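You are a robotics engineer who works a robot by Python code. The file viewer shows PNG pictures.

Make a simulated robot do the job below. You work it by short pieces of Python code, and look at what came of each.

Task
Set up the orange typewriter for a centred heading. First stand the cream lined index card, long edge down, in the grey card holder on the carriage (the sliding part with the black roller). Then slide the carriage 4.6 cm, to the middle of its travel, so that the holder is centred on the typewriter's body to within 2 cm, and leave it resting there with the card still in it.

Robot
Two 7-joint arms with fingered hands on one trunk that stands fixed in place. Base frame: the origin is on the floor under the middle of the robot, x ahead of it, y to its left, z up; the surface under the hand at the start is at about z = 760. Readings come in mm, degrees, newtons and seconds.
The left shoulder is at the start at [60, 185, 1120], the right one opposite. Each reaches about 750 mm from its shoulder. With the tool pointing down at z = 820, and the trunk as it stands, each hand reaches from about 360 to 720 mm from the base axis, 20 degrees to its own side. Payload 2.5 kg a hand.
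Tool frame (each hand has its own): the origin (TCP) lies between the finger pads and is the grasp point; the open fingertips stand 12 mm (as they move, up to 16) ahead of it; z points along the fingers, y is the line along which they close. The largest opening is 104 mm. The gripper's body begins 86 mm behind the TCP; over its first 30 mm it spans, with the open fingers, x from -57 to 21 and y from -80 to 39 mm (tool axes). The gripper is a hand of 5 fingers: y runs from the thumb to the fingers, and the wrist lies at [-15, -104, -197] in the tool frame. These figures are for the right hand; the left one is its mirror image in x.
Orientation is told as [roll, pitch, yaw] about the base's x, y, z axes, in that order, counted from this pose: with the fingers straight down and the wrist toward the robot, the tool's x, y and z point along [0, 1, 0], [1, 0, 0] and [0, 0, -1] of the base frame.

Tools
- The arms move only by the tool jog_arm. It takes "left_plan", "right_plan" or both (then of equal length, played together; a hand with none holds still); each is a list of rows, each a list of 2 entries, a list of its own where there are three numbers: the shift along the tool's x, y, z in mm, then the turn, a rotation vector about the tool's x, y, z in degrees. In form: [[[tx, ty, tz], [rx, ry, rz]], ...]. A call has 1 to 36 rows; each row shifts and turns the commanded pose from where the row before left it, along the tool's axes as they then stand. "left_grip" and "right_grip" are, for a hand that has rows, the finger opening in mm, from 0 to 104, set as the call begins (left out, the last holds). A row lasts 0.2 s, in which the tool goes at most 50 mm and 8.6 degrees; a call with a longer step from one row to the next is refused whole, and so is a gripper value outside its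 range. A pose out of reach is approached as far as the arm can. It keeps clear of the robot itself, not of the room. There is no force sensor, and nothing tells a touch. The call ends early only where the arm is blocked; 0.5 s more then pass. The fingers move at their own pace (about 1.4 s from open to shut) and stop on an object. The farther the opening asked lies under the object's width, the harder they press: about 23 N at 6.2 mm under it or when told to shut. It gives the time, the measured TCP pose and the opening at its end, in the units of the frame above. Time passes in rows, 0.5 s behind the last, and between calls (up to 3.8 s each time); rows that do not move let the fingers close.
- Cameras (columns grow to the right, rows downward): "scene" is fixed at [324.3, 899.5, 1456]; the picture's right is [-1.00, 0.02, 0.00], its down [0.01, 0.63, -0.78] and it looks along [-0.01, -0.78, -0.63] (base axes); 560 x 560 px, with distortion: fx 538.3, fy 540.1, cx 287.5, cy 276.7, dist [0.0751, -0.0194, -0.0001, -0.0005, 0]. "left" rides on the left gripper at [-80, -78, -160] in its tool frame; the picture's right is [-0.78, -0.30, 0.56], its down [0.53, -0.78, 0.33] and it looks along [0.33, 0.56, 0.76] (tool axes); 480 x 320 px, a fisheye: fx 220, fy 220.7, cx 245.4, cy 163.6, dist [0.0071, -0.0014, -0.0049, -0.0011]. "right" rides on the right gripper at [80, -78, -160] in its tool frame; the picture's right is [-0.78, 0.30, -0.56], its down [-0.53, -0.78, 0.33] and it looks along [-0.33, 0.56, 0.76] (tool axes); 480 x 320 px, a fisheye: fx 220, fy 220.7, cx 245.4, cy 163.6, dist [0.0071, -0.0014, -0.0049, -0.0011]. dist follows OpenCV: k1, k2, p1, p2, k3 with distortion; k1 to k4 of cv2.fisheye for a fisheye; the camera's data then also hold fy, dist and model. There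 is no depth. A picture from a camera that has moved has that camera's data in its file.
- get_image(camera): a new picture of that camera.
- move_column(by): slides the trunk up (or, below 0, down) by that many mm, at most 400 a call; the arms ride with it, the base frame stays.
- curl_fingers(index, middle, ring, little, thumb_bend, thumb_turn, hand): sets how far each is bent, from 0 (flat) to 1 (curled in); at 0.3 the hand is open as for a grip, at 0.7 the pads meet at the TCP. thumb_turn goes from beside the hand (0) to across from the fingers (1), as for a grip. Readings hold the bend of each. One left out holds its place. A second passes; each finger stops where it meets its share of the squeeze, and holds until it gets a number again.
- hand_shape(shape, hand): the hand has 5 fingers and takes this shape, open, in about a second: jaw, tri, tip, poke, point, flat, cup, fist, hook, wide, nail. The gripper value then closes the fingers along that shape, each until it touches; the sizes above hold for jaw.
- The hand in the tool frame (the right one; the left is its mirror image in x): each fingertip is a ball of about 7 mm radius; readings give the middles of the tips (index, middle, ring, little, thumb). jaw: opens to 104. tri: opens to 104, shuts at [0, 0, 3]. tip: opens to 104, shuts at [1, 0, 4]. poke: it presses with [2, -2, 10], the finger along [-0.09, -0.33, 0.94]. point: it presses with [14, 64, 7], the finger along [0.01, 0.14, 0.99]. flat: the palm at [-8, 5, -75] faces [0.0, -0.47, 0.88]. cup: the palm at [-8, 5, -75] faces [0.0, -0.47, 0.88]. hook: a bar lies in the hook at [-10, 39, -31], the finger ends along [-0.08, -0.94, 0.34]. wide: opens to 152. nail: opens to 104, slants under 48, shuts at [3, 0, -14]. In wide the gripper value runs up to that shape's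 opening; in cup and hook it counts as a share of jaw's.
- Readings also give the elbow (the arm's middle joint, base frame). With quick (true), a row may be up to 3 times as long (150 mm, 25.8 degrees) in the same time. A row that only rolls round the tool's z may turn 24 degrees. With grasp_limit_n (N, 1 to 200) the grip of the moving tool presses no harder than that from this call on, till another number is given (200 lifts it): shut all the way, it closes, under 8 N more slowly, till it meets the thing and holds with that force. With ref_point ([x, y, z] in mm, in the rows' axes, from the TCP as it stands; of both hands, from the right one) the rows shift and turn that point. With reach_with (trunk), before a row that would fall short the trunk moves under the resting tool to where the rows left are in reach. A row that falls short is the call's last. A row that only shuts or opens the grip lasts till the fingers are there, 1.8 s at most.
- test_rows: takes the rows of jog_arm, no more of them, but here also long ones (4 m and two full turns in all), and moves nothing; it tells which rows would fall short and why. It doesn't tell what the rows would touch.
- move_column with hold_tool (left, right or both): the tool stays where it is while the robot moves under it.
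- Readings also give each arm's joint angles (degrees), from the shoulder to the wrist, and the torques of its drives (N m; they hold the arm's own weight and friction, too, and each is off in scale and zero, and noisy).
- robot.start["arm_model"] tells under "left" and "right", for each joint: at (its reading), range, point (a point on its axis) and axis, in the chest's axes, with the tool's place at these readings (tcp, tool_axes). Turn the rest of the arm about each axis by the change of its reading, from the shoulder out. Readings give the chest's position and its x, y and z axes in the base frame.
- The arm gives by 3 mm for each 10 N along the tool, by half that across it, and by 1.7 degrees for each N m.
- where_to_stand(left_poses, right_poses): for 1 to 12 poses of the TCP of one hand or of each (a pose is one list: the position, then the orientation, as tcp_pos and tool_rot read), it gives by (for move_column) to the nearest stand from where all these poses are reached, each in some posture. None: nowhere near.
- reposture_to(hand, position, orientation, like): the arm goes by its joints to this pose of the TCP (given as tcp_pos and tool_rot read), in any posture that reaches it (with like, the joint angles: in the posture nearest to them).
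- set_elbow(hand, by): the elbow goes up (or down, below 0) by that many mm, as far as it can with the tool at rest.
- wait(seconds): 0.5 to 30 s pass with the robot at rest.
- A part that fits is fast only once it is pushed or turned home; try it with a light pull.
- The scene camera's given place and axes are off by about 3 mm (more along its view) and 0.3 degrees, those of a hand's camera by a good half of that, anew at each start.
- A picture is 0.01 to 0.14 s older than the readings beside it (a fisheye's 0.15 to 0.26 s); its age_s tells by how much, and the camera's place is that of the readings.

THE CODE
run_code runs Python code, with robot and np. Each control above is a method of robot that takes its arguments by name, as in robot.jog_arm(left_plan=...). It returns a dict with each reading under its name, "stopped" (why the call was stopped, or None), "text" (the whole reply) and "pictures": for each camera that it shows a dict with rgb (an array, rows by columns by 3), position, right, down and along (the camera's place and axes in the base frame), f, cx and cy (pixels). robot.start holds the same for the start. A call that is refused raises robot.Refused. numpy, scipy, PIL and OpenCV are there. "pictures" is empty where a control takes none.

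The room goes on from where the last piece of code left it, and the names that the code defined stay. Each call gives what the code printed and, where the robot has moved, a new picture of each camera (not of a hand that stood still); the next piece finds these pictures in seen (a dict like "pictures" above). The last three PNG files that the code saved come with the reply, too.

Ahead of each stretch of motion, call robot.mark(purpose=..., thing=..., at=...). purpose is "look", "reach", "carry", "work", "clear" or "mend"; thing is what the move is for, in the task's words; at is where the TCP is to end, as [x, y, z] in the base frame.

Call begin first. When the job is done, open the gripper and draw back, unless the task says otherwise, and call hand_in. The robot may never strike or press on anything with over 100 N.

Request:
begin()

```text
The code runs in /workdir/runs/start0.
t: 0.0
left_tcp_pos: [335.1, 409.9, 1145.2]
left_tool_rot: [0.0, 0.1, 0.0]
left_width: 103.8
left_shape: jaw
left_bend: [0.3, 0.3, 0.3, 0.3, 0.3, 0.97]
left_fingertips: [[-6.5, 57.6, 3.1], [10.8, 58.7, 4.2], [28.2, 59.2, -0.1], [43.4, 56.7, -19.5], [-0.4, -59.5, 1.9]]
left_joint angles: [-4.0, 91.5, 56.6, 100.5, 93.9, -105.1, 12.0]
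left_joint torques: [3.89, 8.16, 3.26, -0.37, -0.16, 0.77, 0.01]
left_elbow: [73.5, 454.0, 1143.8]
right_tcp_pos: [378.5, 55.7, 1179.5]
right_tool_rot: [0.0, 0.1, 0.0]
right_width: 104.0
right_shape: jaw
right_bend: [0.3, 0.3, 0.3, 0.3, 0.3, 0.97]
right_fingertips: [[5.9, 58.4, 2.2], [-10.2, 58.5, 4.1], [-28.6, 58.9, 0.6], [-42.7, 56.8, -19.0], [-0.2, -58.5, 2.2]]
right_joint angles: [126.3, 7.4, -72.4, 89.8, -90.8, 107.4, -97.8]
right_joint torques: [8.09, 1.18, 2.84, -2.09, -0.83, -0.11, -0.02]
right_elbow: [272.7, -200.1, 1285.4]
trunk travel left (down, up): [-675.0, 175.0]
chest position: [2.9, 3.7, 1119.6]
chest axes: [[1.0, 0.0, -0.0027], [0.0, 1.0, -0.0023], [0.0027, 0.0023, 1.0]]
at 0 s; pictures: scene, right, left
```

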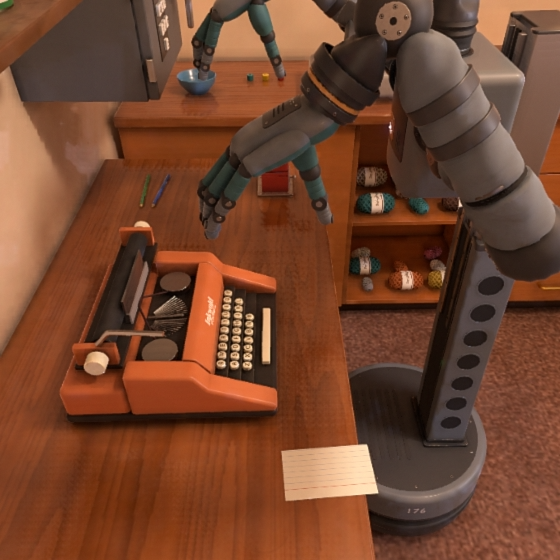

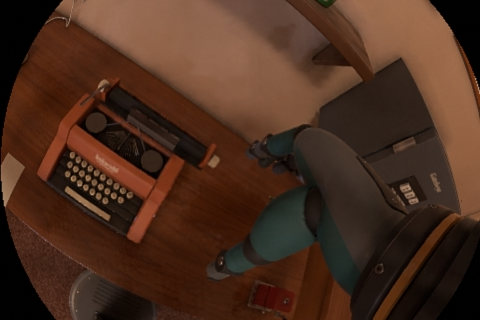

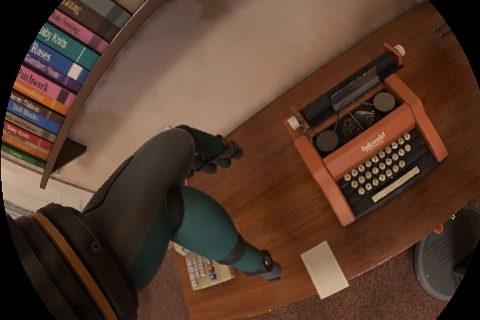

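```python
import numpy as np, cv2, json
from PIL import Image
S=robot.start
print(S.keys())
for k,v in S.items():
    if k not in('pictures','text'): print(k, v)
for c,p in S['pictures'].items():
    print(c,{k:(v if k!='rgb' else v.shape) for k,v in p.items()})
    Image.fromarray(p['rgb']).save(f'{c}0.png')
def crop(rgb,x0,y0,x1,y1,s,name):
    im=Image.fromarray(rgb).crop((x0,y0,x1,y1)).resize((int((x1-x0)*s),int((y1-y0)*s)),Image.BICUBIC)
    im.save(name)
crop(S['pictures']['scene']['rgb'],40,200,300,440,4,'a.png')
crop(S['pictures']['scene']['rgb'],250,420,410,530,6,'b.png')
crop(S['pictures']['left']['rgb'],270,30,470,310,4,'c.png')
import os;print(os.getcwd(),os.listdir('.'))
```

```text
dict_keys(['stopped', 'text', 't', 'left_tcp_pos', 'left_tool_rot', 'left_width', 'left_shape', 'left_bend', 'left_fingertips', 'left_joint angles', 'left_joint torques', 'left_elbow', 'right_tcp_pos', 'right_tool_rot', 'right_width', 'right_shape', 'right_bend', 'right_fingertips', 'right_joint angles', 'right_joint torques', 'right_elbow', 'trunk travel left (down, up)', 'chest position', 'chest axes', 'pictures', 'arm_model'])
stopped None
t 0.0
left_tcp_pos [335.1, 409.9, 1145.2]
left_tool_rot [0.0, 0.1, 0.0]
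left_width 103.8
left_shape jaw
left_bend [0.3, 0.3, 0.3, 0.3, 0.3, 0.97]
left_fingertips [[-6.5, 57.6, 3.1], [10.8, 58.7, 4.2], [28.2, 59.2, -0.1], [43.4, 56.7, -19.5], [-0.4, -59.5, 1.9]]
left_joint angles [-4.0, 91.5, 56.6, 100.5, 93.9, -105.1, 12.0]
left_joint torques [3.89, 8.16, 3.26, -0.37, -0.16, 0.77, 0.01]
left_elbow [73.5, 454.0, 1143.8]
right_tcp_pos [378.5, 55.7, 1179.5]
right_tool_rot [0.0, 0.1, 0.0]
right_width 104.0
right_shape jaw
right_bend [0.3, 0.3, 0.3, 0.3, 0.3, 0.97]
right_fingertips [[5.9, 58.4, 2.2], [-10.2, 58.5, 4.1], [-28.6, 58.9, 0.6], [-42.7, 56.8, -19.0], [-0.2, -58.5, 2.2]]
right_joint angles [126.3, 7.4, -72.4, 89.8, -90.8, 107.4, -97.8]
right_joint torques [8.09, 1.18, 2.84, -2.09, -0.83, -0.11, -0.02]
right_elbow [272.7, -200.1, 1285.4]
trunk travel left (down, up) [-675.0, 175.0]
chest position [2.9, 3.7, 1119.6]
chest axes [[1.0, 0.0, -0.0027], [0.0, 1.0, -0.0023], [0.0027, 0.0023, 1.0]]
arm_model {'left': {'at': [-4.01, 91.47, 56.62, 100.5, 93.94, -105.06, 12.04], 'range': [[-66.0, 170.0], [-23.0, 147.0], [-147.0, 147.0], [2.0, 144.0], [-164.0, 164.0], [-115.0, 115.0], [-172.0, 172.0]], 'point': [[57.0, 122.2, 0.4], [57.0, 182.4, 0.5], [57.1, 263.4, 2.8], [69.5, 451.8, 24.0], [120.3, 454.7, 90.9], [223.4, 419.1, 225.7], [256.7, 419.3, 181.9]], 'axis': [[0.0, -1.0, -0.0023], [0.9977, 0.0002, -0.0672], [-0.0017, -0.9996, -0.0279], [0.7962, 0.0155, -0.6048], [-0.5946, 0.205, -0.7775], [-0.1663, -0.9774, -0.1305], [-0.6052, -0.0033, 0.7961]], 'slides': [False, False, False, False, False, False, False], 'tcp': [328.7, 405.0, 28.8], 'tool_axes': [[0.0002, 1.0, 0.0043], [1.0, -0.0002, 0.0042], [0.0042, 0.0043, -1.0]]}, 'right': {'at': [126.26, 7.42, -72.4, 89.82, -90.84, 107.43, -97.82], 'range': [[-66.0, 170.0], [-23.0, 147.0], [-147.0, 147.0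], [2.0, 144.0], [-164.0, 164.0], [-115.0, 115.0], [-172.0, 172.0]], 'point': [[57.0, -127.4, -0.2], [57.0, -187.6, -0.3], [121.6, -198.2, 47.3], [270.8, -204.0, 164.9], [280.4, -129.6, 202.8], [266.9, 34.1, 258.4], [300.2, 34.3, 214.6]], 'axis': [[0.0, -1.0, -0.0023], [0.5937, 0.0019, -0.8047], [0.798, -0.1306, 0.5884], [-0.5973, -0.3016, 0.7431], [-0.0779, 0.944, 0.3206], [-0.7894, 0.138, -0.5982], [0.6043, 0.0031, -0.7967]], 'slides': [False, False, False, False, False, False, False], 'tcp': [372.0, 49.8, 61.6], 'tool_axes': [[-0.0003, 1.0, 0.0036], [1.0, 0.0003, 0.0032], [0.0032, 0.0036, -1.0]]}}
scene {'position': array([ 324.3,  899.5, 1456. ]), 'right': array([-0.9998,  0.0191,  0.    ]), 'down': array([ 0.012 ,  0.6296, -0.7769]), 'along': array([-0.0149, -0.7767, -0.6297]), 'f': 538.3, 'cx': 287.5, 'cy': 276.7, 'fy': 540.1, 'dist': array([ 0.0751, -0.0194, -0.0001, -0.0005,  0.    ]), 'model': 'radial', 'age_s': 0.091, 'rgb': (560, 560, 3)}
right {'position': array([ 300.4,  135.5, 1339.4]), 'right': array([ 0.2981, -0.7758,  0.5561]), 'down': array([-0.7786, -0.5347, -0.3285]), 'along': array([ 0.5522, -0.3351, -0.7634]), 'f': 220.0, 'cx': 245.4, 'cy': 163.6, 'fy': 220.7, 'dist': array([ 0.0071, -0.0014, -0.0049, -0.0011]), 'model': 'fisheye', 'age_s': 0.182, 'rgb': (320, 480, 3)}
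left {'position': array([ 257.7,  330.5, 1305.2]), 'right': array([-0.2951, -0.7758, -0.5577]), 'down': array([-0.7785,  0.5336, -0.3304]), 'along': array([ 0.554 ,  0.3366, -0.7615]), 'f': 220.0, 'cx': 245.4, 'cy': 163.6, 'fy': 220.7, 'dist': array([ 0.0071, -0.0014, -0.0049, -0.0011]), 'model': 'fisheye', 'age_s': 0.172, 'rgb': (320, 480, 3)}
/workdir/runs/start0 ['now.json', '.link', 'left0.png', '.new', 'a.png', '.mark', 'c.png', '.shown', 'right0.png', 'scene0.png', 'printed.txt', 'pics', 'b.png']
at 0 s; pictures: a.png, b.png, c.png
```

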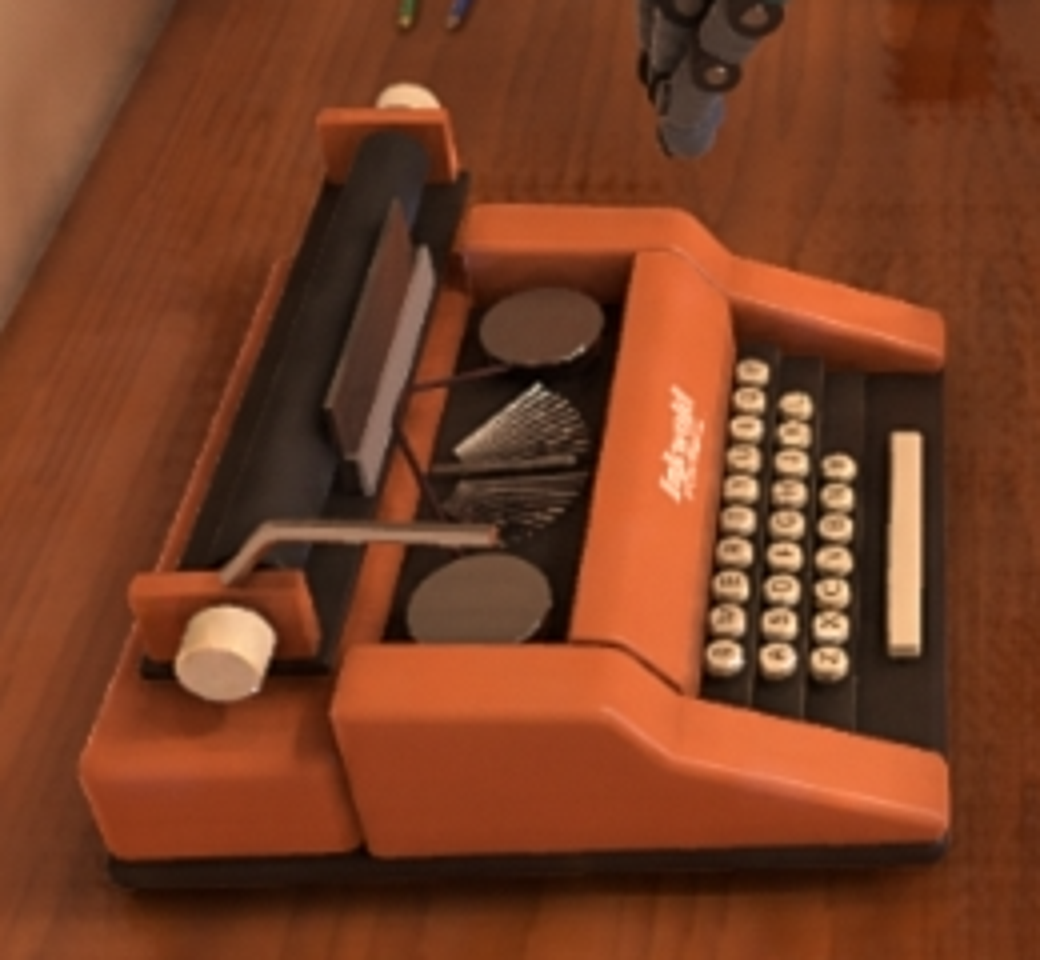

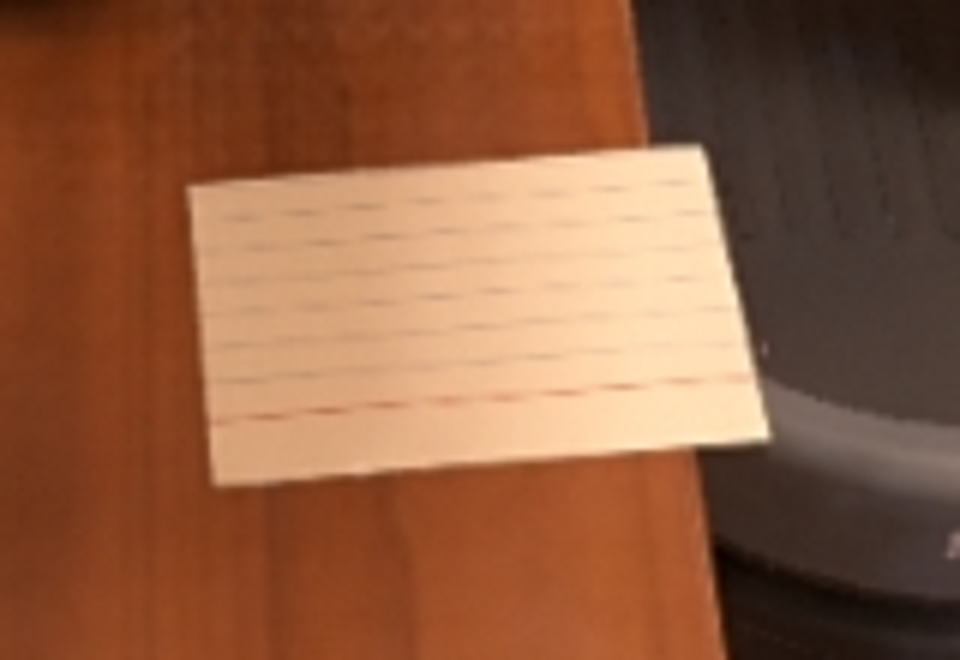

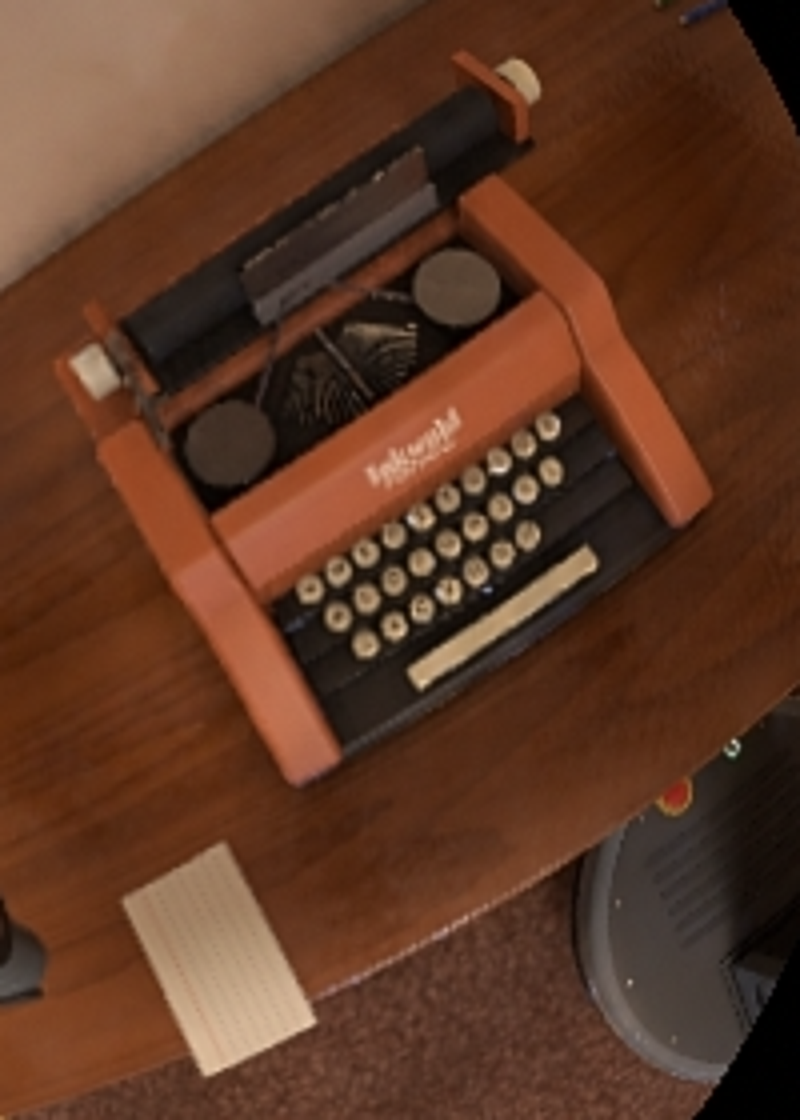

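```python
from scipy.spatial.transform import Rotation as Rot
from scipy.optimize import least_squares
def Kof(p): return np.array([[p['f'],0,p['cx']],[0,p['fy'],p['cy']],[0,0,1.]])
def Rc(p): return np.array([p['right'],p['down'],p['along']]).T
def ray(p,uv):
    uv=np.array(uv,float).reshape(1,1,2)
    if p['model']=='fisheye':
        x=(uv[0,0,0]-p['cx'])/p['f'];y=(uv[0,0,1]-p['cy'])/p['fy']
        rd=np.hypot(x,y);k=p['dist'];th=rd
        for i in range(20):
            f=th*(1+k[0]*th**2+k[1]*th**4+k[2]*th**6+k[3]*th**8)-rd
            df=1+3*k[0]*th**2+5*k[1]*th**4+7*k[2]*th**6+9*k[3]*th**8
            th-=f/df
        d=np.array([x/rd*np.sin(th),y/rd*np.sin(th),np.cos(th)])
    else:
        n=cv2.undistortPoints(uv,Kof(p),np.array(p['dist']))[0,0]
        d=np.array([n[0],n[1],1]);d/=np.linalg.norm(d)
    return np.array(p['position'],float),Rc(p)@d
def proj(p,X):
    X=np.atleast_2d(np.array(X,float));c=(X-p['position'])@Rc(p)
    if p['model']=='fisheye':
        r=np.hypot(c[:,0],c[:,1]);th=np.arctan2(r,c[:,2]);k=p['dist']
        rd=th*(1+k[0]*th**2+k[1]*th**4+k[2]*th**6+k[3]*th**8)
        return np.stack([p['cx']+p['f']*rd*c[:,0]/r,p['cy']+p['fy']*rd*c[:,1]/r],1)
    return cv2.projectPoints(c.reshape(-1,1,3),np.zeros(3),np.zeros(3),Kof(p),np.array(p['dist']))[0].reshape(-1,2)
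def onz(p,uv,z):
    o,d=ray(p,uv);return o+d*(z-o[2])/d[2]
def tri(obs):
    A=np.zeros((3,3));b=np.zeros(3)
    for p,uv in obs:
        o,d=ray(p,uv);M=np.eye(3)-np.outer(d,d);A+=M;b+=M@o
    X=np.linalg.solve(A,b)
    r=least_squares(lambda X:np.concatenate([proj(p,X)[0]-np.array(uv) for p,uv in obs]),X)
    return r.x.round(1),r.fun.round(1)
P0=S['pictures'];sc,L,R=P0['scene'],P0['left'],P0['right']
def uc(x,y,x0,y0,s): return (x0+x/s-0.5,y0+y/s-0.5)
cs=[uc(*q,250,420,6) for q in [(188,185),(703,145),(772,440),(214,487)]]
cl=[uc(*q,270,30,4) for q in [(224,841),(316,1022),(207,1077),(122,900)]]
for a,b in zip(cs,cl): print(tri([(sc,a),(L,b)]),onz(sc,a,760).round(1),onz(L,b,760).round(1))
crop(R['rgb'],20,60,240,260,5,'a.png')
crop(L['rgb'],280,40,420,150,8,'b.png')
crop(sc['rgb'],60,210,180,390,6,'c.png')
```

```text
(array([326. , 443.3, 761.3]), array([-0.5, -0.1,  0.3,  0.8])) [325.2 442.7 760. ] [328.4 443.4 760. ]
(array([199.5, 435.5, 762.8]), array([-0.5,  0. ,  0.3,  0.7])) [198.3 433.7 760. ] [201.2 435.9 760. ]
(array([193.9, 510.3, 761.3]), array([-0.4,  0. ,  0.2,  0.7])) [193.1 509.6 760. ] [195.6 510.5 760. ]
(array([320.7, 519. , 760.9]), array([-0.5, -0.1,  0.3,  0.9])) [320.1 518.6 760. ] [323.3 519.  760. ]
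at 0 s; pictures: a.png, b.png, c.png
```

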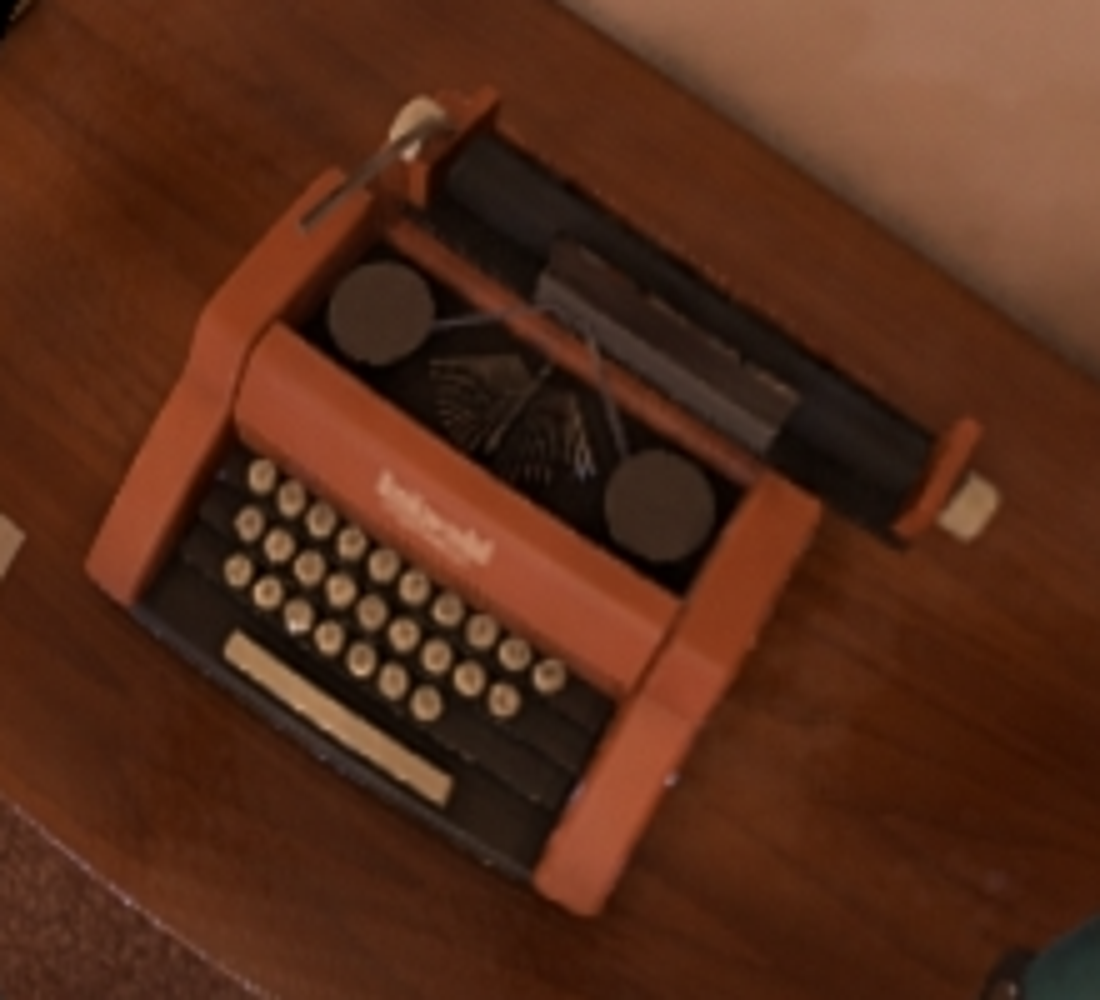

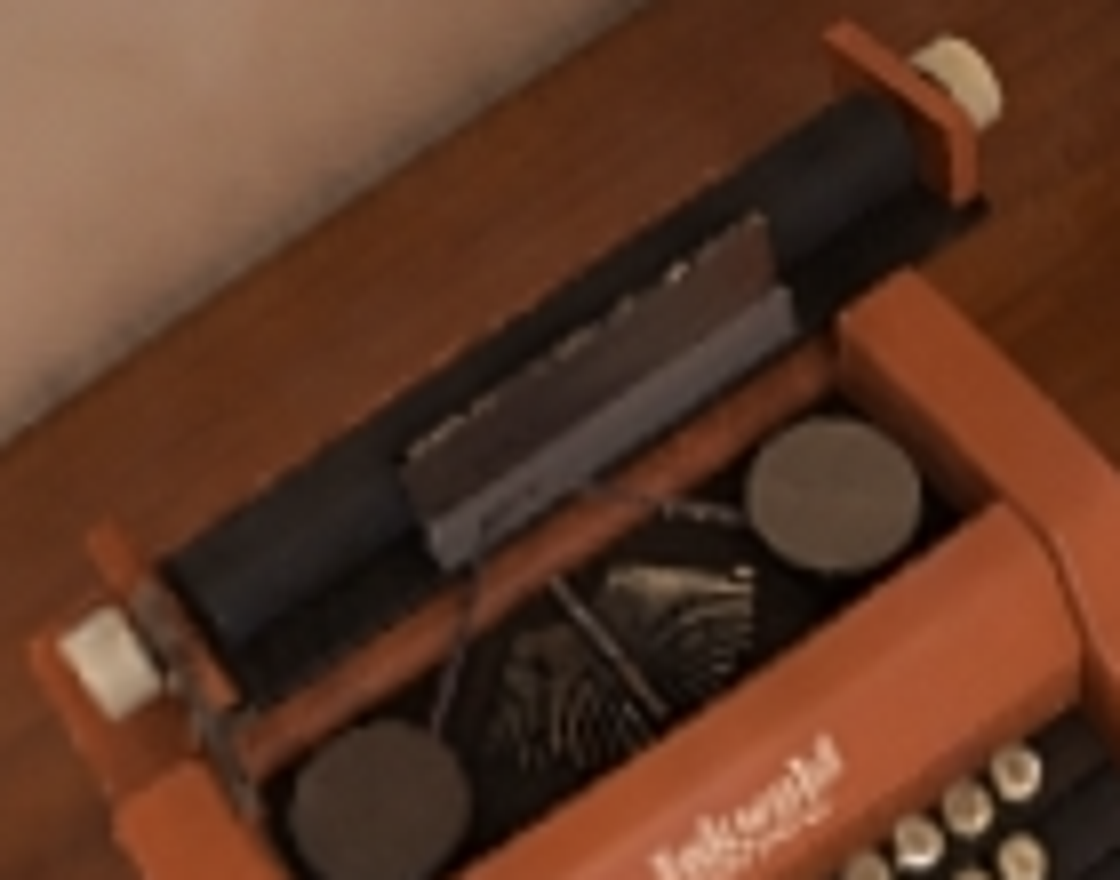

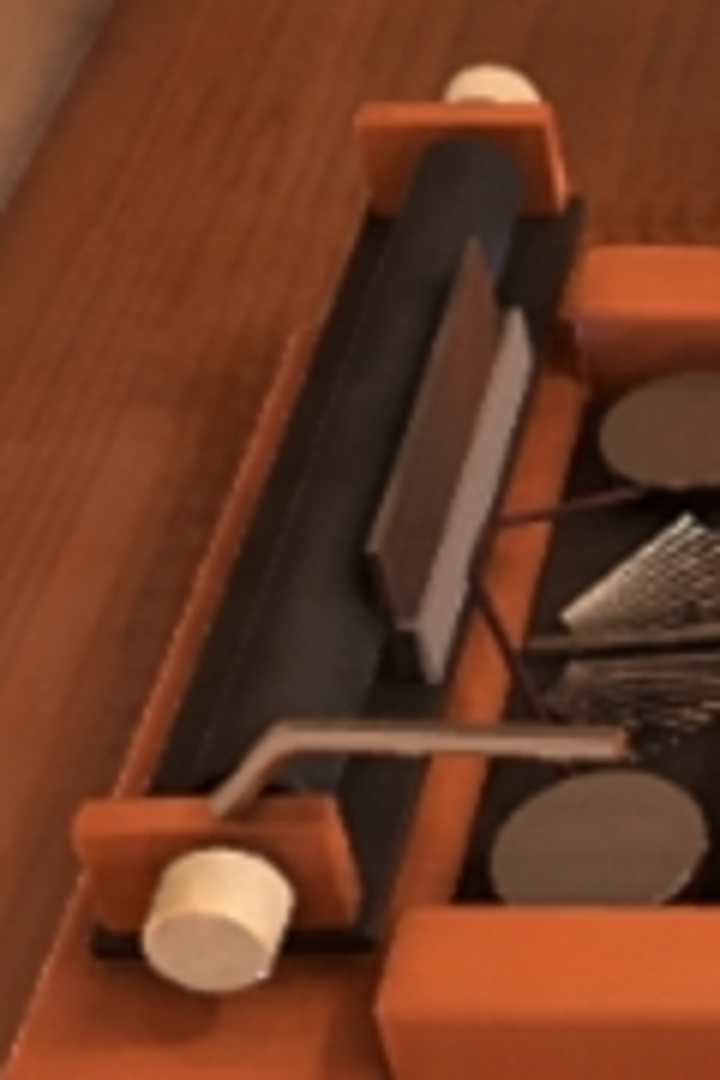

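```python
s_=lambda x,y:(sc,uc(x,y,60,210,6))
l_=lambda x,y:(L,uc(x,y,280,40,8))
r_=lambda x,y:(R,uc(x,y,20,60,5))
s4=lambda x,y:(sc,uc(x,y,40,200,4))
l4=lambda x,y:(L,uc(x,y,270,30,4))
pts={
'back top left':[s_(371,550),l_(405,460),r_(560,237)],
'back top right':[s_(474,238),l_(762,213),r_(800,397)],
'lip top left':[s_(420,628),l_(428,530),r_(543,275)],
'lip top right':[s_(517,310),l_(785,287),r_(778,430)],
'lip bot left':[s_(436,682),l_(445,570),r_(537,300)],
'lip bot right':[s_(533,360),l_(797,330),r_(763,453)],
'Rplate top back':[s_(357,112),l_(833,30),r_(972,420)],
'Lplate top back':[s_(78,815),l_(98,528),r_(490,90)],
'lever tip':[s_(626,743),r_(303,228)],
'spoolL':[s4(479,601),l4(230,443),r_(381,313)],
'spoolR':[s4(541,327),l4(456,288),r_(660,505)],
'space L':[s4(905,645),l4(414,677),r_(230,644)],
'space R':[s4(906,435),l4(590,553),r_(448,788)],
'body FL top':[s4(946,790),l4(292,780),r_(87,568)],
'body FR top':[s4(942,312),l4(712,495),r_(598,913)],
'cheek BL outer':[s4(333,712),l4(99,448),r_(335,168)],
'cheek BR outer':[s4(475,206),l4(494,174),r_(820,508)],
'knobL':[s_(208,945),l_(90,675)],
'knobR':[s_(492,90),l_(965,75),r_(975,512)],
'Q':[s4(725,655),l4(310,588),r_(262,474)],
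'P':[s4(752,370),l4(547,424),r_(548,675)],
}
for k,v in pts.items(): print(k,*tri(v))
for q in [(632,0),(648,143),(694,448),(722,655)]: print(onz(sc,uc(*q,250,420,6),760).round(1))
for q in [(328,200),(340,320),(373,550),(105,160),(0,355),(60,255)]: print(q,onz(sc,q,760).round(1))
```

```text
back top left [573.6 257.1 891.4] [-0.5 -0.7  0.   1.7  0.5  0. ]
back top right [574.4 118.7 891.5] [-0.8 -0.8  0.1  1.5  0.1  0.2]
lip top left [565.9 259.4 865.7] [-1.  -0.7  0.9  1.6 -0.1 -0.2]
lip top right [566.8 118.9 865. ] [-1.1 -0.8  0.4  1.3 -0.4  0.5]
lip bot left [565.  259.2 845. ] [-0.7 -0.4  1.   1.3 -0.  -0.6]
lip bot right [564.7 118.2 844.8] [-0.6 -0.6  0.4  1.4  0.2 -0.2]
Rplate top back [627.6  37.7 881.4] [-0.5 -0.6  0.3  1.1  0.  -0.1]
Lplate top back [625.2 343.3 883.7] [-0.6 -0.6  0.4  1.8  0.4 -0.2]
lever tip [490.2 349.6 910. ] [-0.5 -0.2 -0.6  0.6]
spoolL [511.4 318.3 844. ] [-0.4 -0.3  0.7  1.1  0.2 -0.5]
spoolR [513.  148.  840.4] [-0.5 -0.4  0.5  1.2  0.2 -0.4]
space L [349.  297.1 791.5] [-0.3 -0.2  0.4  1.2  0.6 -0.6]
space R [350.6 169.  790.9] [-0.5 -0.2  0.4  1.   0.3 -0.3]
body FL top [332.2 382.  804.5] [-0.3  0.2  1.5  0.5 -0.4 -1.1]
body FR top [333.9  78.8 788.9] [-0.4  0.   0.5  0.2 -0.2 -0.1]
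cheek BL outer [549.2 385.8 860.6] [-0.8 -0.4  0.6  1.  -0.4  0.1]
cheek BR outer [550.6  80.4 858.6] [-0.4 -0.6  0.4  1.5  0.5 -0.5]
knobL [591.3 371.1 867.9] [-0.9 -0.7  0.7  1.8]
knobR [591.2  11.5 871.1] [ 0.1 -0.1  0.3  0.9  0.6 -0.8]
Q [419.2 324.1 817.5] [-0.7 -0.3  0.4  1.4  0.3 -0.2]
P [419.9 152.2 816.9] [-0.3 -0.3  0.5  1.3  0.6 -0.7]
[210.7 391.3 760. ]
[211.8 433.  760. ]
[211.1 511.2 760. ]
[211.4 557.4 760. ]
(328, 200) [ 201.5 -258.5  760. ]
(340, 320) [212.3 170.8 760. ]
(373, 550) [211.3 583.6 760. ]
(105, 160) [ 800.7 -477.4  760. ]
(0, 355) [803.7 243.7 760. ]
(60, 255) [791.1 -41.4 760. ]
at 0 s; pictures: none, as the robot has not moved
```

```python
AM=S['arm_model']
R0=np.array([[0,1,0],[1,0,0],[0,0,-1.]]).T
def rpy2R(r): return Rot.from_euler('xyz',r,degrees=True).as_matrix()@R0
def R2rpy(Rm): return Rot.from_matrix(Rm@R0.T).as_euler('xyz',degrees=True)
def fk(hand,q,chest=np.array([2.9,3.7,1119.6])):
    m=AM[hand];Rm=np.eye(3);t=np.zeros(3);pts=[]
    for i in range(7):
        a=np.array(m['axis'][i]);a=a/np.linalg.norm(a);p=np.array(m['point'][i])
        pts.append(Rm@p+t+chest)
        Ri=Rot.from_rotvec(a*np.radians(q[i]-m['at'][i])).as_matrix()
        t=Rm@(p-Ri@p)+t;Rm=Rm@Ri
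    return Rm@np.array(m['tcp'])+t+chest,Rm@np.array(m['tool_axes']).T,np.array(pts)
def ik(hand,p,Rm,q0,chest=np.array([2.9,3.7,1119.6]),w=0.02):
    rg=np.array(AM[hand]['range'])
    def f(q):
        a,b,_=fk(hand,q,chest)
        return np.concatenate([(a-p),200*Rot.from_matrix(b@Rm.T).as_rotvec(),w*(q-q0)])
    r=least_squares(f,np.clip(q0,rg[:,0]+4,rg[:,1]-4),bounds=(rg[:,0]+3,rg[:,1]-3))
    return r.x,np.linalg.norm(r.fun[:6])
def Rpalm(psi,al=0):
    psi,al=np.radians([psi,al]);h=np.array([np.cos(psi),np.sin(psi),0])
    z=h*np.cos(al)+np.array([0,0,-1.])*np.sin(al);y=-h*np.sin(al)+np.array([0,0,-1.])*np.cos(al)
    return np.array([np.cross(y,z),y,z]).T
def Rplace(phi):
    f=np.radians(phi);y=np.array([1.,0,0]);z=np.array([0,-np.sin(f),-np.cos(f)])
    return np.array([np.cross(y,z),y,z]).T
def interp(pa,Ra,pb,Rb,n):
    rv=Rot.from_matrix(Ra.T@Rb).as_rotvec()
    return [(pa+(pb-pa)*s,Ra@Rot.from_rotvec(rv*s).as_matrix()) for s in np.linspace(0,1,n+1)[1:]]
def to_rows(p,Rm,poses):
    rows=[]
    for pb,Rb in poses:
        rows.append([(Rm.T@(pb-p)).round(3).tolist(),np.degrees(Rot.from_matrix(Rm.T@Rb).as_rotvec()).round(3).tolist()]);p,Rm=pb,Rb
    return rows
pL=np.array(S['left_tcp_pos']);RL=rpy2R(S['left_tool_rot']);qL=np.array(S['left_joint angles'])
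for ty in (500,450):
  for psi in (-35,-45,-55,-65):
    for dz in (0,-100):
        q=qL.copy();ch=np.array([2.9,3.7,1119.6+dz])
        for p,Rm in interp(pL+[0,0,dz],RL,np.array([186.,ty,761]),Rpalm(psi),10): q,e=ik('left',p,Rm,q,ch)
        print(ty,psi,dz,q.round(0),round(e,1),fk('left',q,ch)[2][3].round(0))
    print(robot.where_to_stand(left_poses=[[186,ty,761]+R2rpy(Rpalm(psi)).tolist(),[569,235,910]+R2rpy(Rplace(86.5+psi)).tolist()])['text'])
for q in [(187,290),(235,277),(222,250),(175,245)]: print('calc',onz(L,q,775).round(0))
crop(sc['rgb'],180,80,360,260,6,'a.png')
crop(L['rgb'],140,110,320,320,5,'b.png')
```

```text
500 -35 0 [ -23.   34.   74.   52.   80. -104.   67.] 0.0 [-18. 354. 923.]
500 -35 -100 [ -33.   34.   80.   73.   92. -109.   87.] 0.0 [-51. 355. 840.]
solution.py:74: UserWarning: Gimbal lock detected. Setting third angle to zero since it is not possible to uniquely determine all angles.
by: -200.0
500 -45 0 [ -21.   45.   63.   36.   83. -106.   55.] 0.0 [  4. 390. 951.]
500 -45 -100 [ -36.   43.   73.   63.   97. -111.   77.] 0.0 [-42. 385. 868.]
by: -100.0
500 -55 0 [  -6.   58.   46.    9.   79. -107.   37.] 3.7 [ 59. 424. 991.]
500 -55 -100 [ -37.   53.   62.   51.  103. -112.   65.] 0.0 [-22. 413. 897.]
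by: -100.0
500 -65 0 [  -2.   60.   36.    9.   80. -108.   32.] 16.3 [ 73. 427. 997.]
500 -65 -100 [ -37.   66.   41.   36.  116. -112.   51.] 0.0 [ 12. 438. 932.]
by: -200.0
450 -35 0 [ -26.   21.   74.   73.   81. -104.   75.] 0.0 [-40. 303. 898.]
450 -35 -100 [ -34.   24.   80.   90.   94. -108.   94.] 0.0 [-69. 314. 819.]
by: -100.0
450 -45 0 [ -27.   30.   67.   63.   85. -105.   67.] 0.0 [-34. 338. 917.]
450 -45 -100 [ -37.   32.   74.   82.   98. -109.   86.] 0.0 [-67. 346. 843.]
by: -100.0
450 -55 0 [ -26.   39.   58.   53.   87. -107.   58.] 0.0 [-17. 370. 936.]
450 -55 -100 [ -40.   41.   67.   74.  103. -111.   77.] 0.0 [-57. 376. 867.]
by: -100.0
450 -65 0 [ -21.   48.   46.   41.   89. -109.   48.] 0.0 [ 12. 396. 956.]
450 -65 -100 [ -41.   49.   59.   65.  107. -112.   67.] 0.0 [-39. 403. 892.]
by: -100.0
calc [343. 938. 775.]
calc [333. 722. 775.]
calc [426. 740. 775.]
calc [519. 951. 775.]
at 0 s; pictures: scene, a.png, b.png
```

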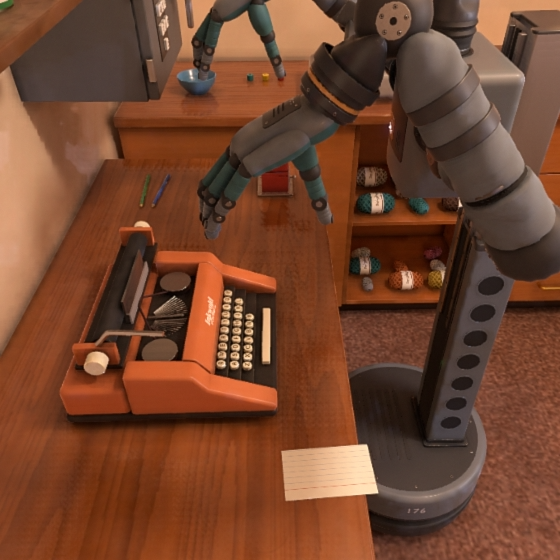

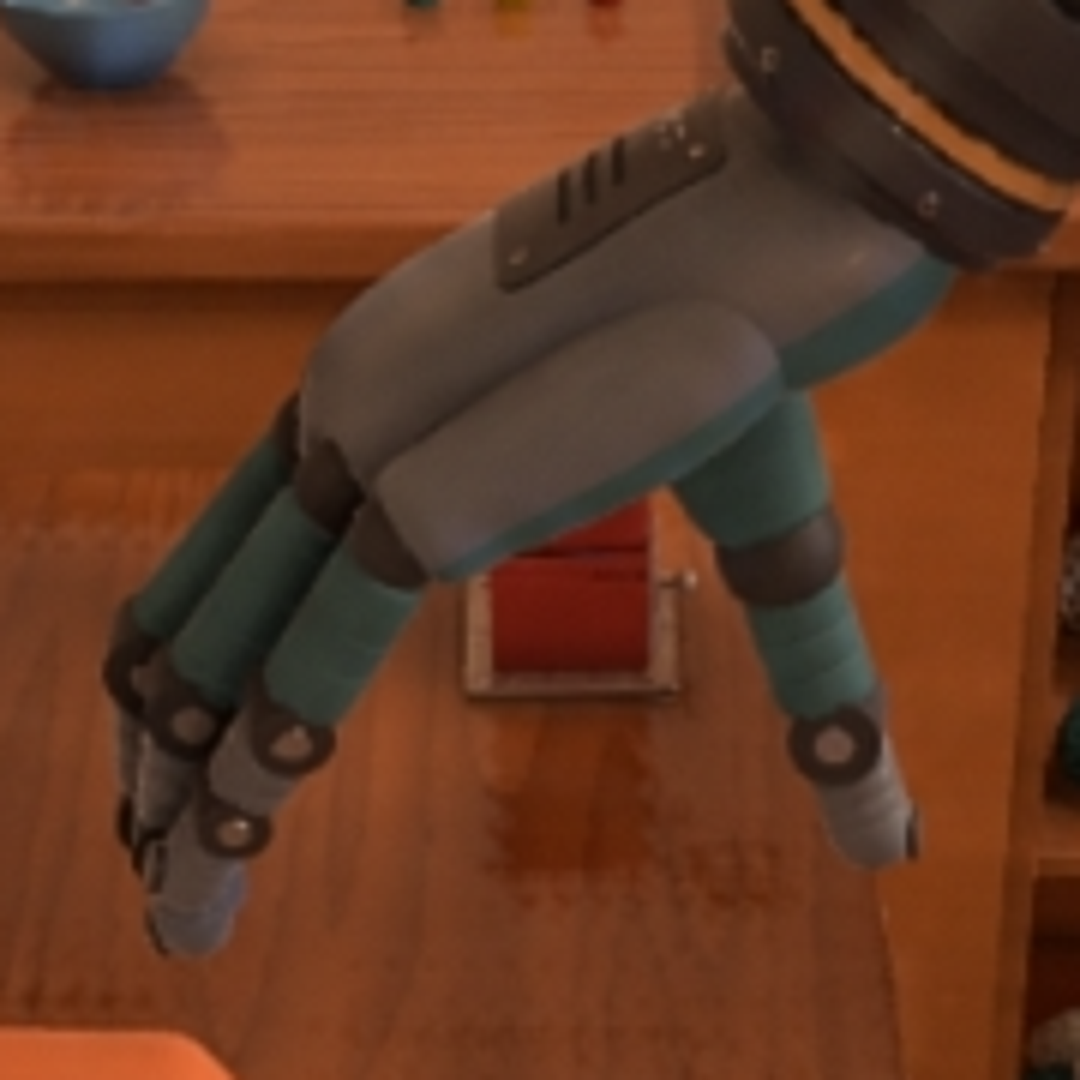

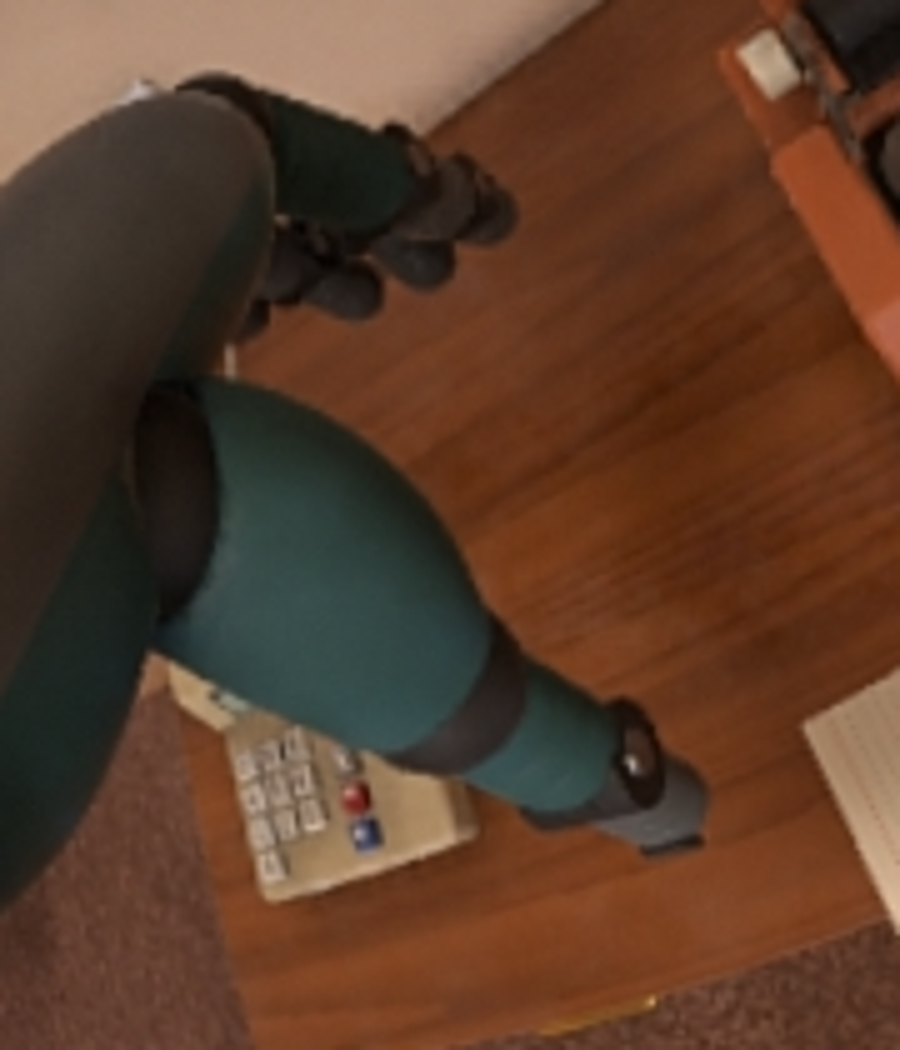

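```python
import warnings;warnings.filterwarnings('ignore')
print('handle',onz(L,(260,313),700).round(0),onz(L,(260,313),600).round(0))
CMD={'left':(pL.copy(),RL.copy()),'right':(np.array(S['right_tcp_pos']),rpy2R(S['right_tool_rot']))}
last=S
def Rz(a): return Rot.from_euler('z',a,degrees=True).as_matrix()
def ease(n):
    s=np.linspace(0,1,n+1)[1:];return 0.5*s+0.5*(3*s**2-2*s**3)
def seg(pa,Ra,pb,Rb,n):
    rv=Rot.from_matrix(Ra.T@Rb).as_rotvec()
    return [(pa+(pb-pa)*s,Ra@Rot.from_rotvec(rv*s).as_matrix()) for s in ease(n)]
def show(r,h):
    print('t',r['t'],'stopped',r['stopped'])
    for k in('tcp_pos','tool_rot','width','bend','fingertips','joint angles','joint torques','elbow'): print(' ',h,k,r[h+'_'+k])
    print('  chest',r.get('chest position'))
    Rm=rpy2R(r[h+'_tool_rot'])
    print('  err',(np.array(r[h+'_tcp_pos'])-CMD[h][0]).round(1),np.degrees(Rot.from_matrix(Rm@CMD[h][1].T).as_rotvec()).round(1))
def go(h,poses,grip=None,test=True,**kw):
    global last
    rows=to_rows(*CMD[h],poses)
    a={h+'_plan':rows}
    if grip is not None:a[h+'_grip']=grip
    r=robot.jog_arm(**a,**kw);CMD[h]=(poses[-1][0].copy(),poses[-1][1].copy());last=r;show(r,h);return r
def test(h,poses):
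    print(robot.test_rows(**{h+'_plan':to_rows(*CMD[h],poses)})['text'])
C0=np.array([260.3,477.0,761.]);th0=3.5
pd=C0+Rz(th0)@np.array([18,-2,0.]);pd[2]=761+11+28
poses=seg(*CMD['left'],pd,Rz(th0)@R0,10)
test('left',poses)
robot.mark(purpose='reach',thing='index card',at=[float(pd[0]),float(pd[1]),771.0])
r=robot.hand_shape(shape='tri',hand='left');show(r,'left')
r=go('left',poses,grip=42)
```

```text
handle [205. 728. 700.] [196. 794. 600.]
every row is in reach
left fingertips at the last pose, as now bent (base frame): [[336.0, 473.0, 798.0], [336.0, 490.0, 797.0], [336.0, 507.0, 801.0], [332.0, 522.0, 820.0], [218.0, 472.0, 799.0]]
t 0.9 stopped None
  left tcp_pos [335.4, 410.1, 1145.6]
  left tool_rot [-0.1, 0.1, 0.0]
  left width 102.0
  left bend [0.31, 0.3, 0.92, 0.92, 0.3, 0.97]
  left fingertips [[-9.0, 57.6, 3.1], [8.7, 58.8, 4.6], [24.7, -7.9, -50.0], [36.4, -9.3, -56.0], [-0.4, -59.5, 1.9]]
  left joint angles [-4.1, 91.6, 56.6, 100.3, 94.0, -105.0, 12.0]
  left joint torques [4.03, 8.03, 3.21, -0.09, -0.18, 0.79, 0.03]
  left elbow [73.5, 454.0, 1143.8]
  chest [2.9, 3.7, 1119.6]
  err [0.3 0.2 0.4] [-0.1  0.   0. ]
t 3.9 stopped None
  left tcp_pos [280.1, 477.1, 801.2]
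  left tool_rot [0.3, 0.2, 3.3]
  left width 41.8
  left bend [0.54, 0.54, 0.95, 0.96, 0.54, 1.0]
  left fingertips [[-9.2, 28.1, 4.2], [9.5, 27.8, 4.7], [24.7, -7.8, -55.6], [35.6, -7.9, -61.8], [-0.7, -29.2, 3.1]]
  left joint angles [-27.5, 33.1, 54.7, 108.2, 60.9, -77.4, -26.3]
  left joint torques [0.72, 5.72, 3.21, 3.67, 0.25, 0.65, 0.07]
  left elbow [-28.9, 347.2, 920.9]
  chest [2.3, 1.9, 1120.5]
  err [1.7 1.  1.2] [ 0.3  0.2 -0.2]
at 4 s; pictures: scene, left
```

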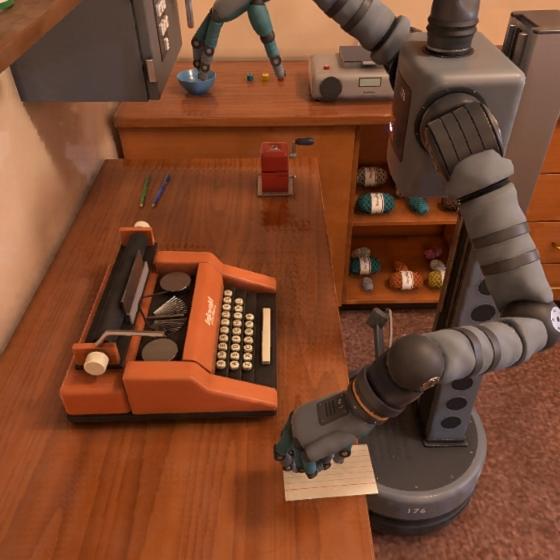

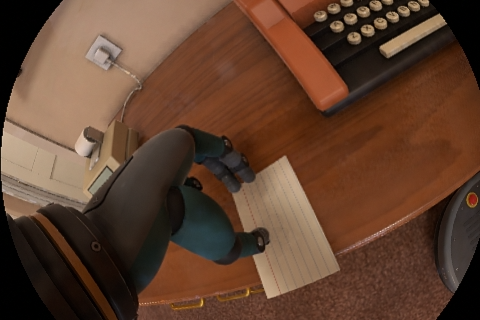

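```python
L1=seen['left'];sc1=seen['scene']
L1=robot.get_image(camera='left')['pictures']['left']
print({k:v for k,v in L1.items() if k!='rgb'})
crop(L1['rgb'],220,140,360,310,6,'a.png')
crop(L1['rgb'],130,250,290,320,6,'b.png')
crop(sc1['rgb'],250,300,470,520,5,'c.png')
```

```text
{'position': array([206.2, 391.7, 959.8]), 'right': array([-0.2506, -0.7906, -0.5588]), 'down': array([-0.8076,  0.489 , -0.3295]), 'along': array([ 0.5338,  0.3688, -0.761 ]), 'f': 220.0, 'cx': 245.4, 'cy': 163.6, 'fy': 220.7, 'dist': array([ 0.0071, -0.0014, -0.0049, -0.0011]), 'model': 'fisheye', 'age_s': 0.195}
at 4 s; pictures: a.png, b.png, c.png
```

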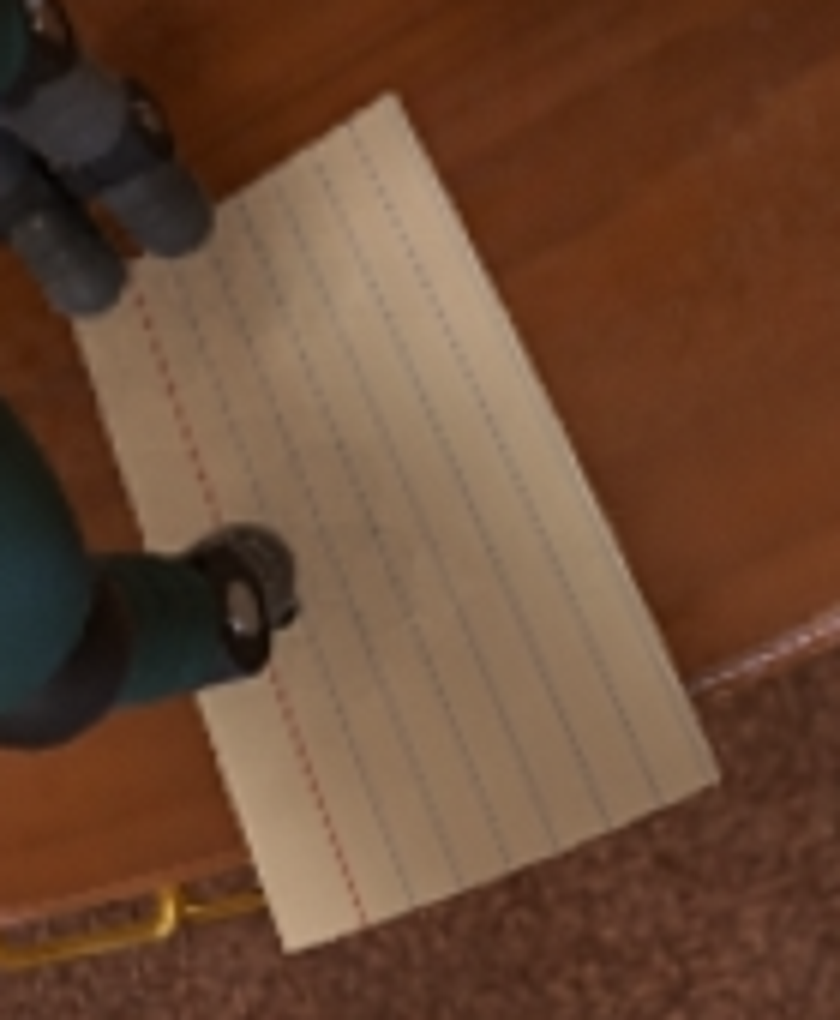

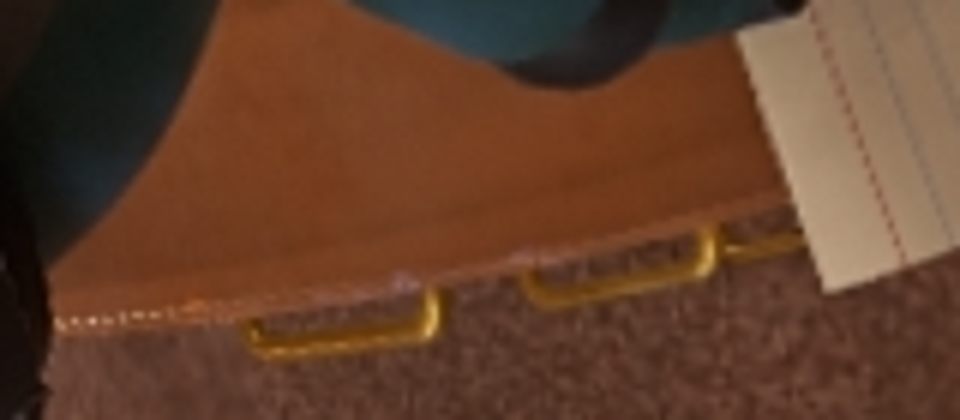

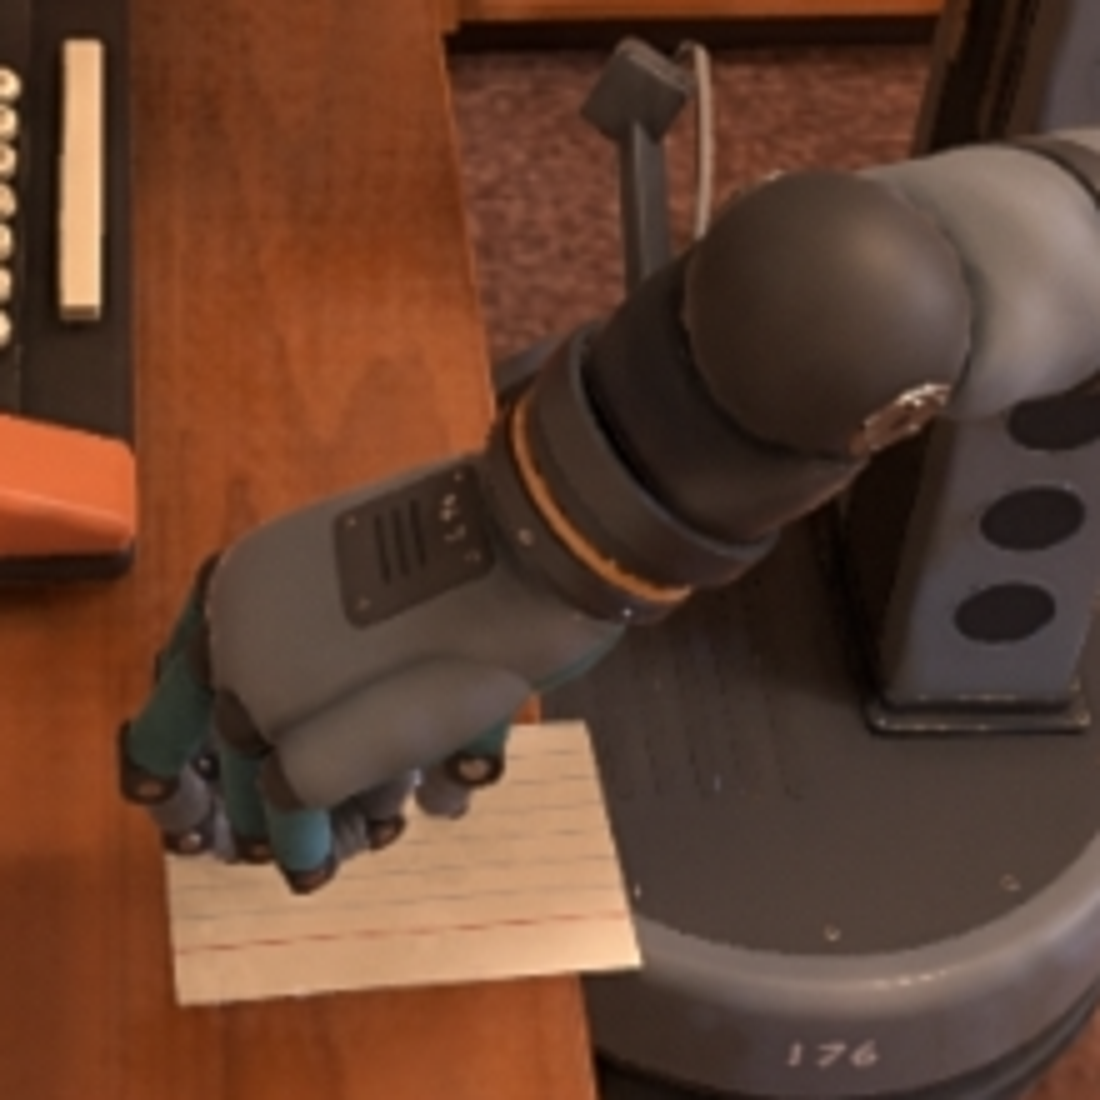

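```python
c1=[uc(*q,220,140,6) for q in [(394,91),(721,779),(286,954)]]
X=[]
for i in range(3):
    print(tri([(L,cl[i]),(L1,c1[i])]),tri([(sc,cs[i]),(L1,c1[i])]),onz(L1,c1[i],761).round(1))
for z in (759,760,761,762,763):
    X=[onz(L1,c,z) for c in c1];print(z,np.linalg.norm(X[0]-X[1]),np.linalg.norm(X[2]-X[1]))
for q in [(255,350),(438,335),(535,300),(715,268)]:
    print(q,[onz(L1,uc(*q,130,250,6),z).round(0) for z in (700,650,500)])
print(tri([(L,uc(655,1003,140,110,5)),(L1,uc(438,335,130,250,6))]))
for q in [(690,692),(838,615),(245,855)]: print('edge',onz(L1,uc(*q,220,140,6),760).round(1))
def tips(r,h):
    return np.array(r[h+'_tcp_pos'])+np.array(r[h+'_fingertips'])@rpy2R(r[h+'_tool_rot']).T
print(tips(last,'left').round(1))
print(((proj(L1,tips(last,'left'))+0.5-[220,140])*6).round(0))
print(((proj(sc1,tips(last,'left'))+0.5-[250,300])*5).round(0))
```

```text
(array([328.4, 440.2, 760.5]), array([ 1.1, -0.6, -0.5,  0.3])) (array([327.5, 440.5, 759.5]), array([-1.5, -1.1, -0. ,  1.4])) [328.1 439.5 761. ]
(array([198.4, 439.5, 726.1]), array([ 1. , -0.7, -0.4,  0.3])) (array([199.1, 432.5, 758.4]), array([-0.7, -0. ,  0.1,  0.4])) [199.6 431.9 761. ]
(array([194.4, 512.3, 755.1]), array([ 0. ,  0.2, -0. , -0.1])) (array([194.1, 509.5, 760. ]), array([-0.6,  0. ,  0.1,  0.5])) [194.7 508.9 761. ]
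759 129.9791366023467 77.84786374583115
760 129.33183014516368 77.46017518135986
761 128.6845236879807 77.07248661688855
762 128.03721723079772 76.6847980524173
763 127.38991077361469 76.29710948794602
(255, 350) [array([203., 745., 700.]), array([202., 813., 650.]), array([ 200., 1017.,  500.])]
(438, 335) [array([200., 663., 700.]), array([199., 715., 650.]), array([196., 872., 500.])]
(535, 300) [array([205., 626., 700.]), array([205., 671., 650.]), array([204., 806., 500.])]
(715, 268) [array([203., 571., 700.]), array([203., 605., 650.]), array([201., 709., 500.])]
(array([199. , 725.6, 639.9]), array([ 0. ,  0.1,  0. , -0.1]))
edge [213.6 432.  760. ]
edge [215.  407.6 760. ]
edge [213.2 511.7 760. ]
[[308.7 469.6 796.9]
 [307.3 488.2 796.5]
 [271.1 501.  857. ]
 [270.4 511.9 863.2]
 [251.  474.7 798.2]]
[[ 180.  202.]
 [  92.  264.]
 [-218.  434.]
 [-311.  462.]
 [ 252.  560.]]
[[217. 762.]
 [224. 824.]
 [370. 732.]
 [377. 756.]
 [427. 773.]]
at 4 s; pictures: none, as the robot has not moved
```

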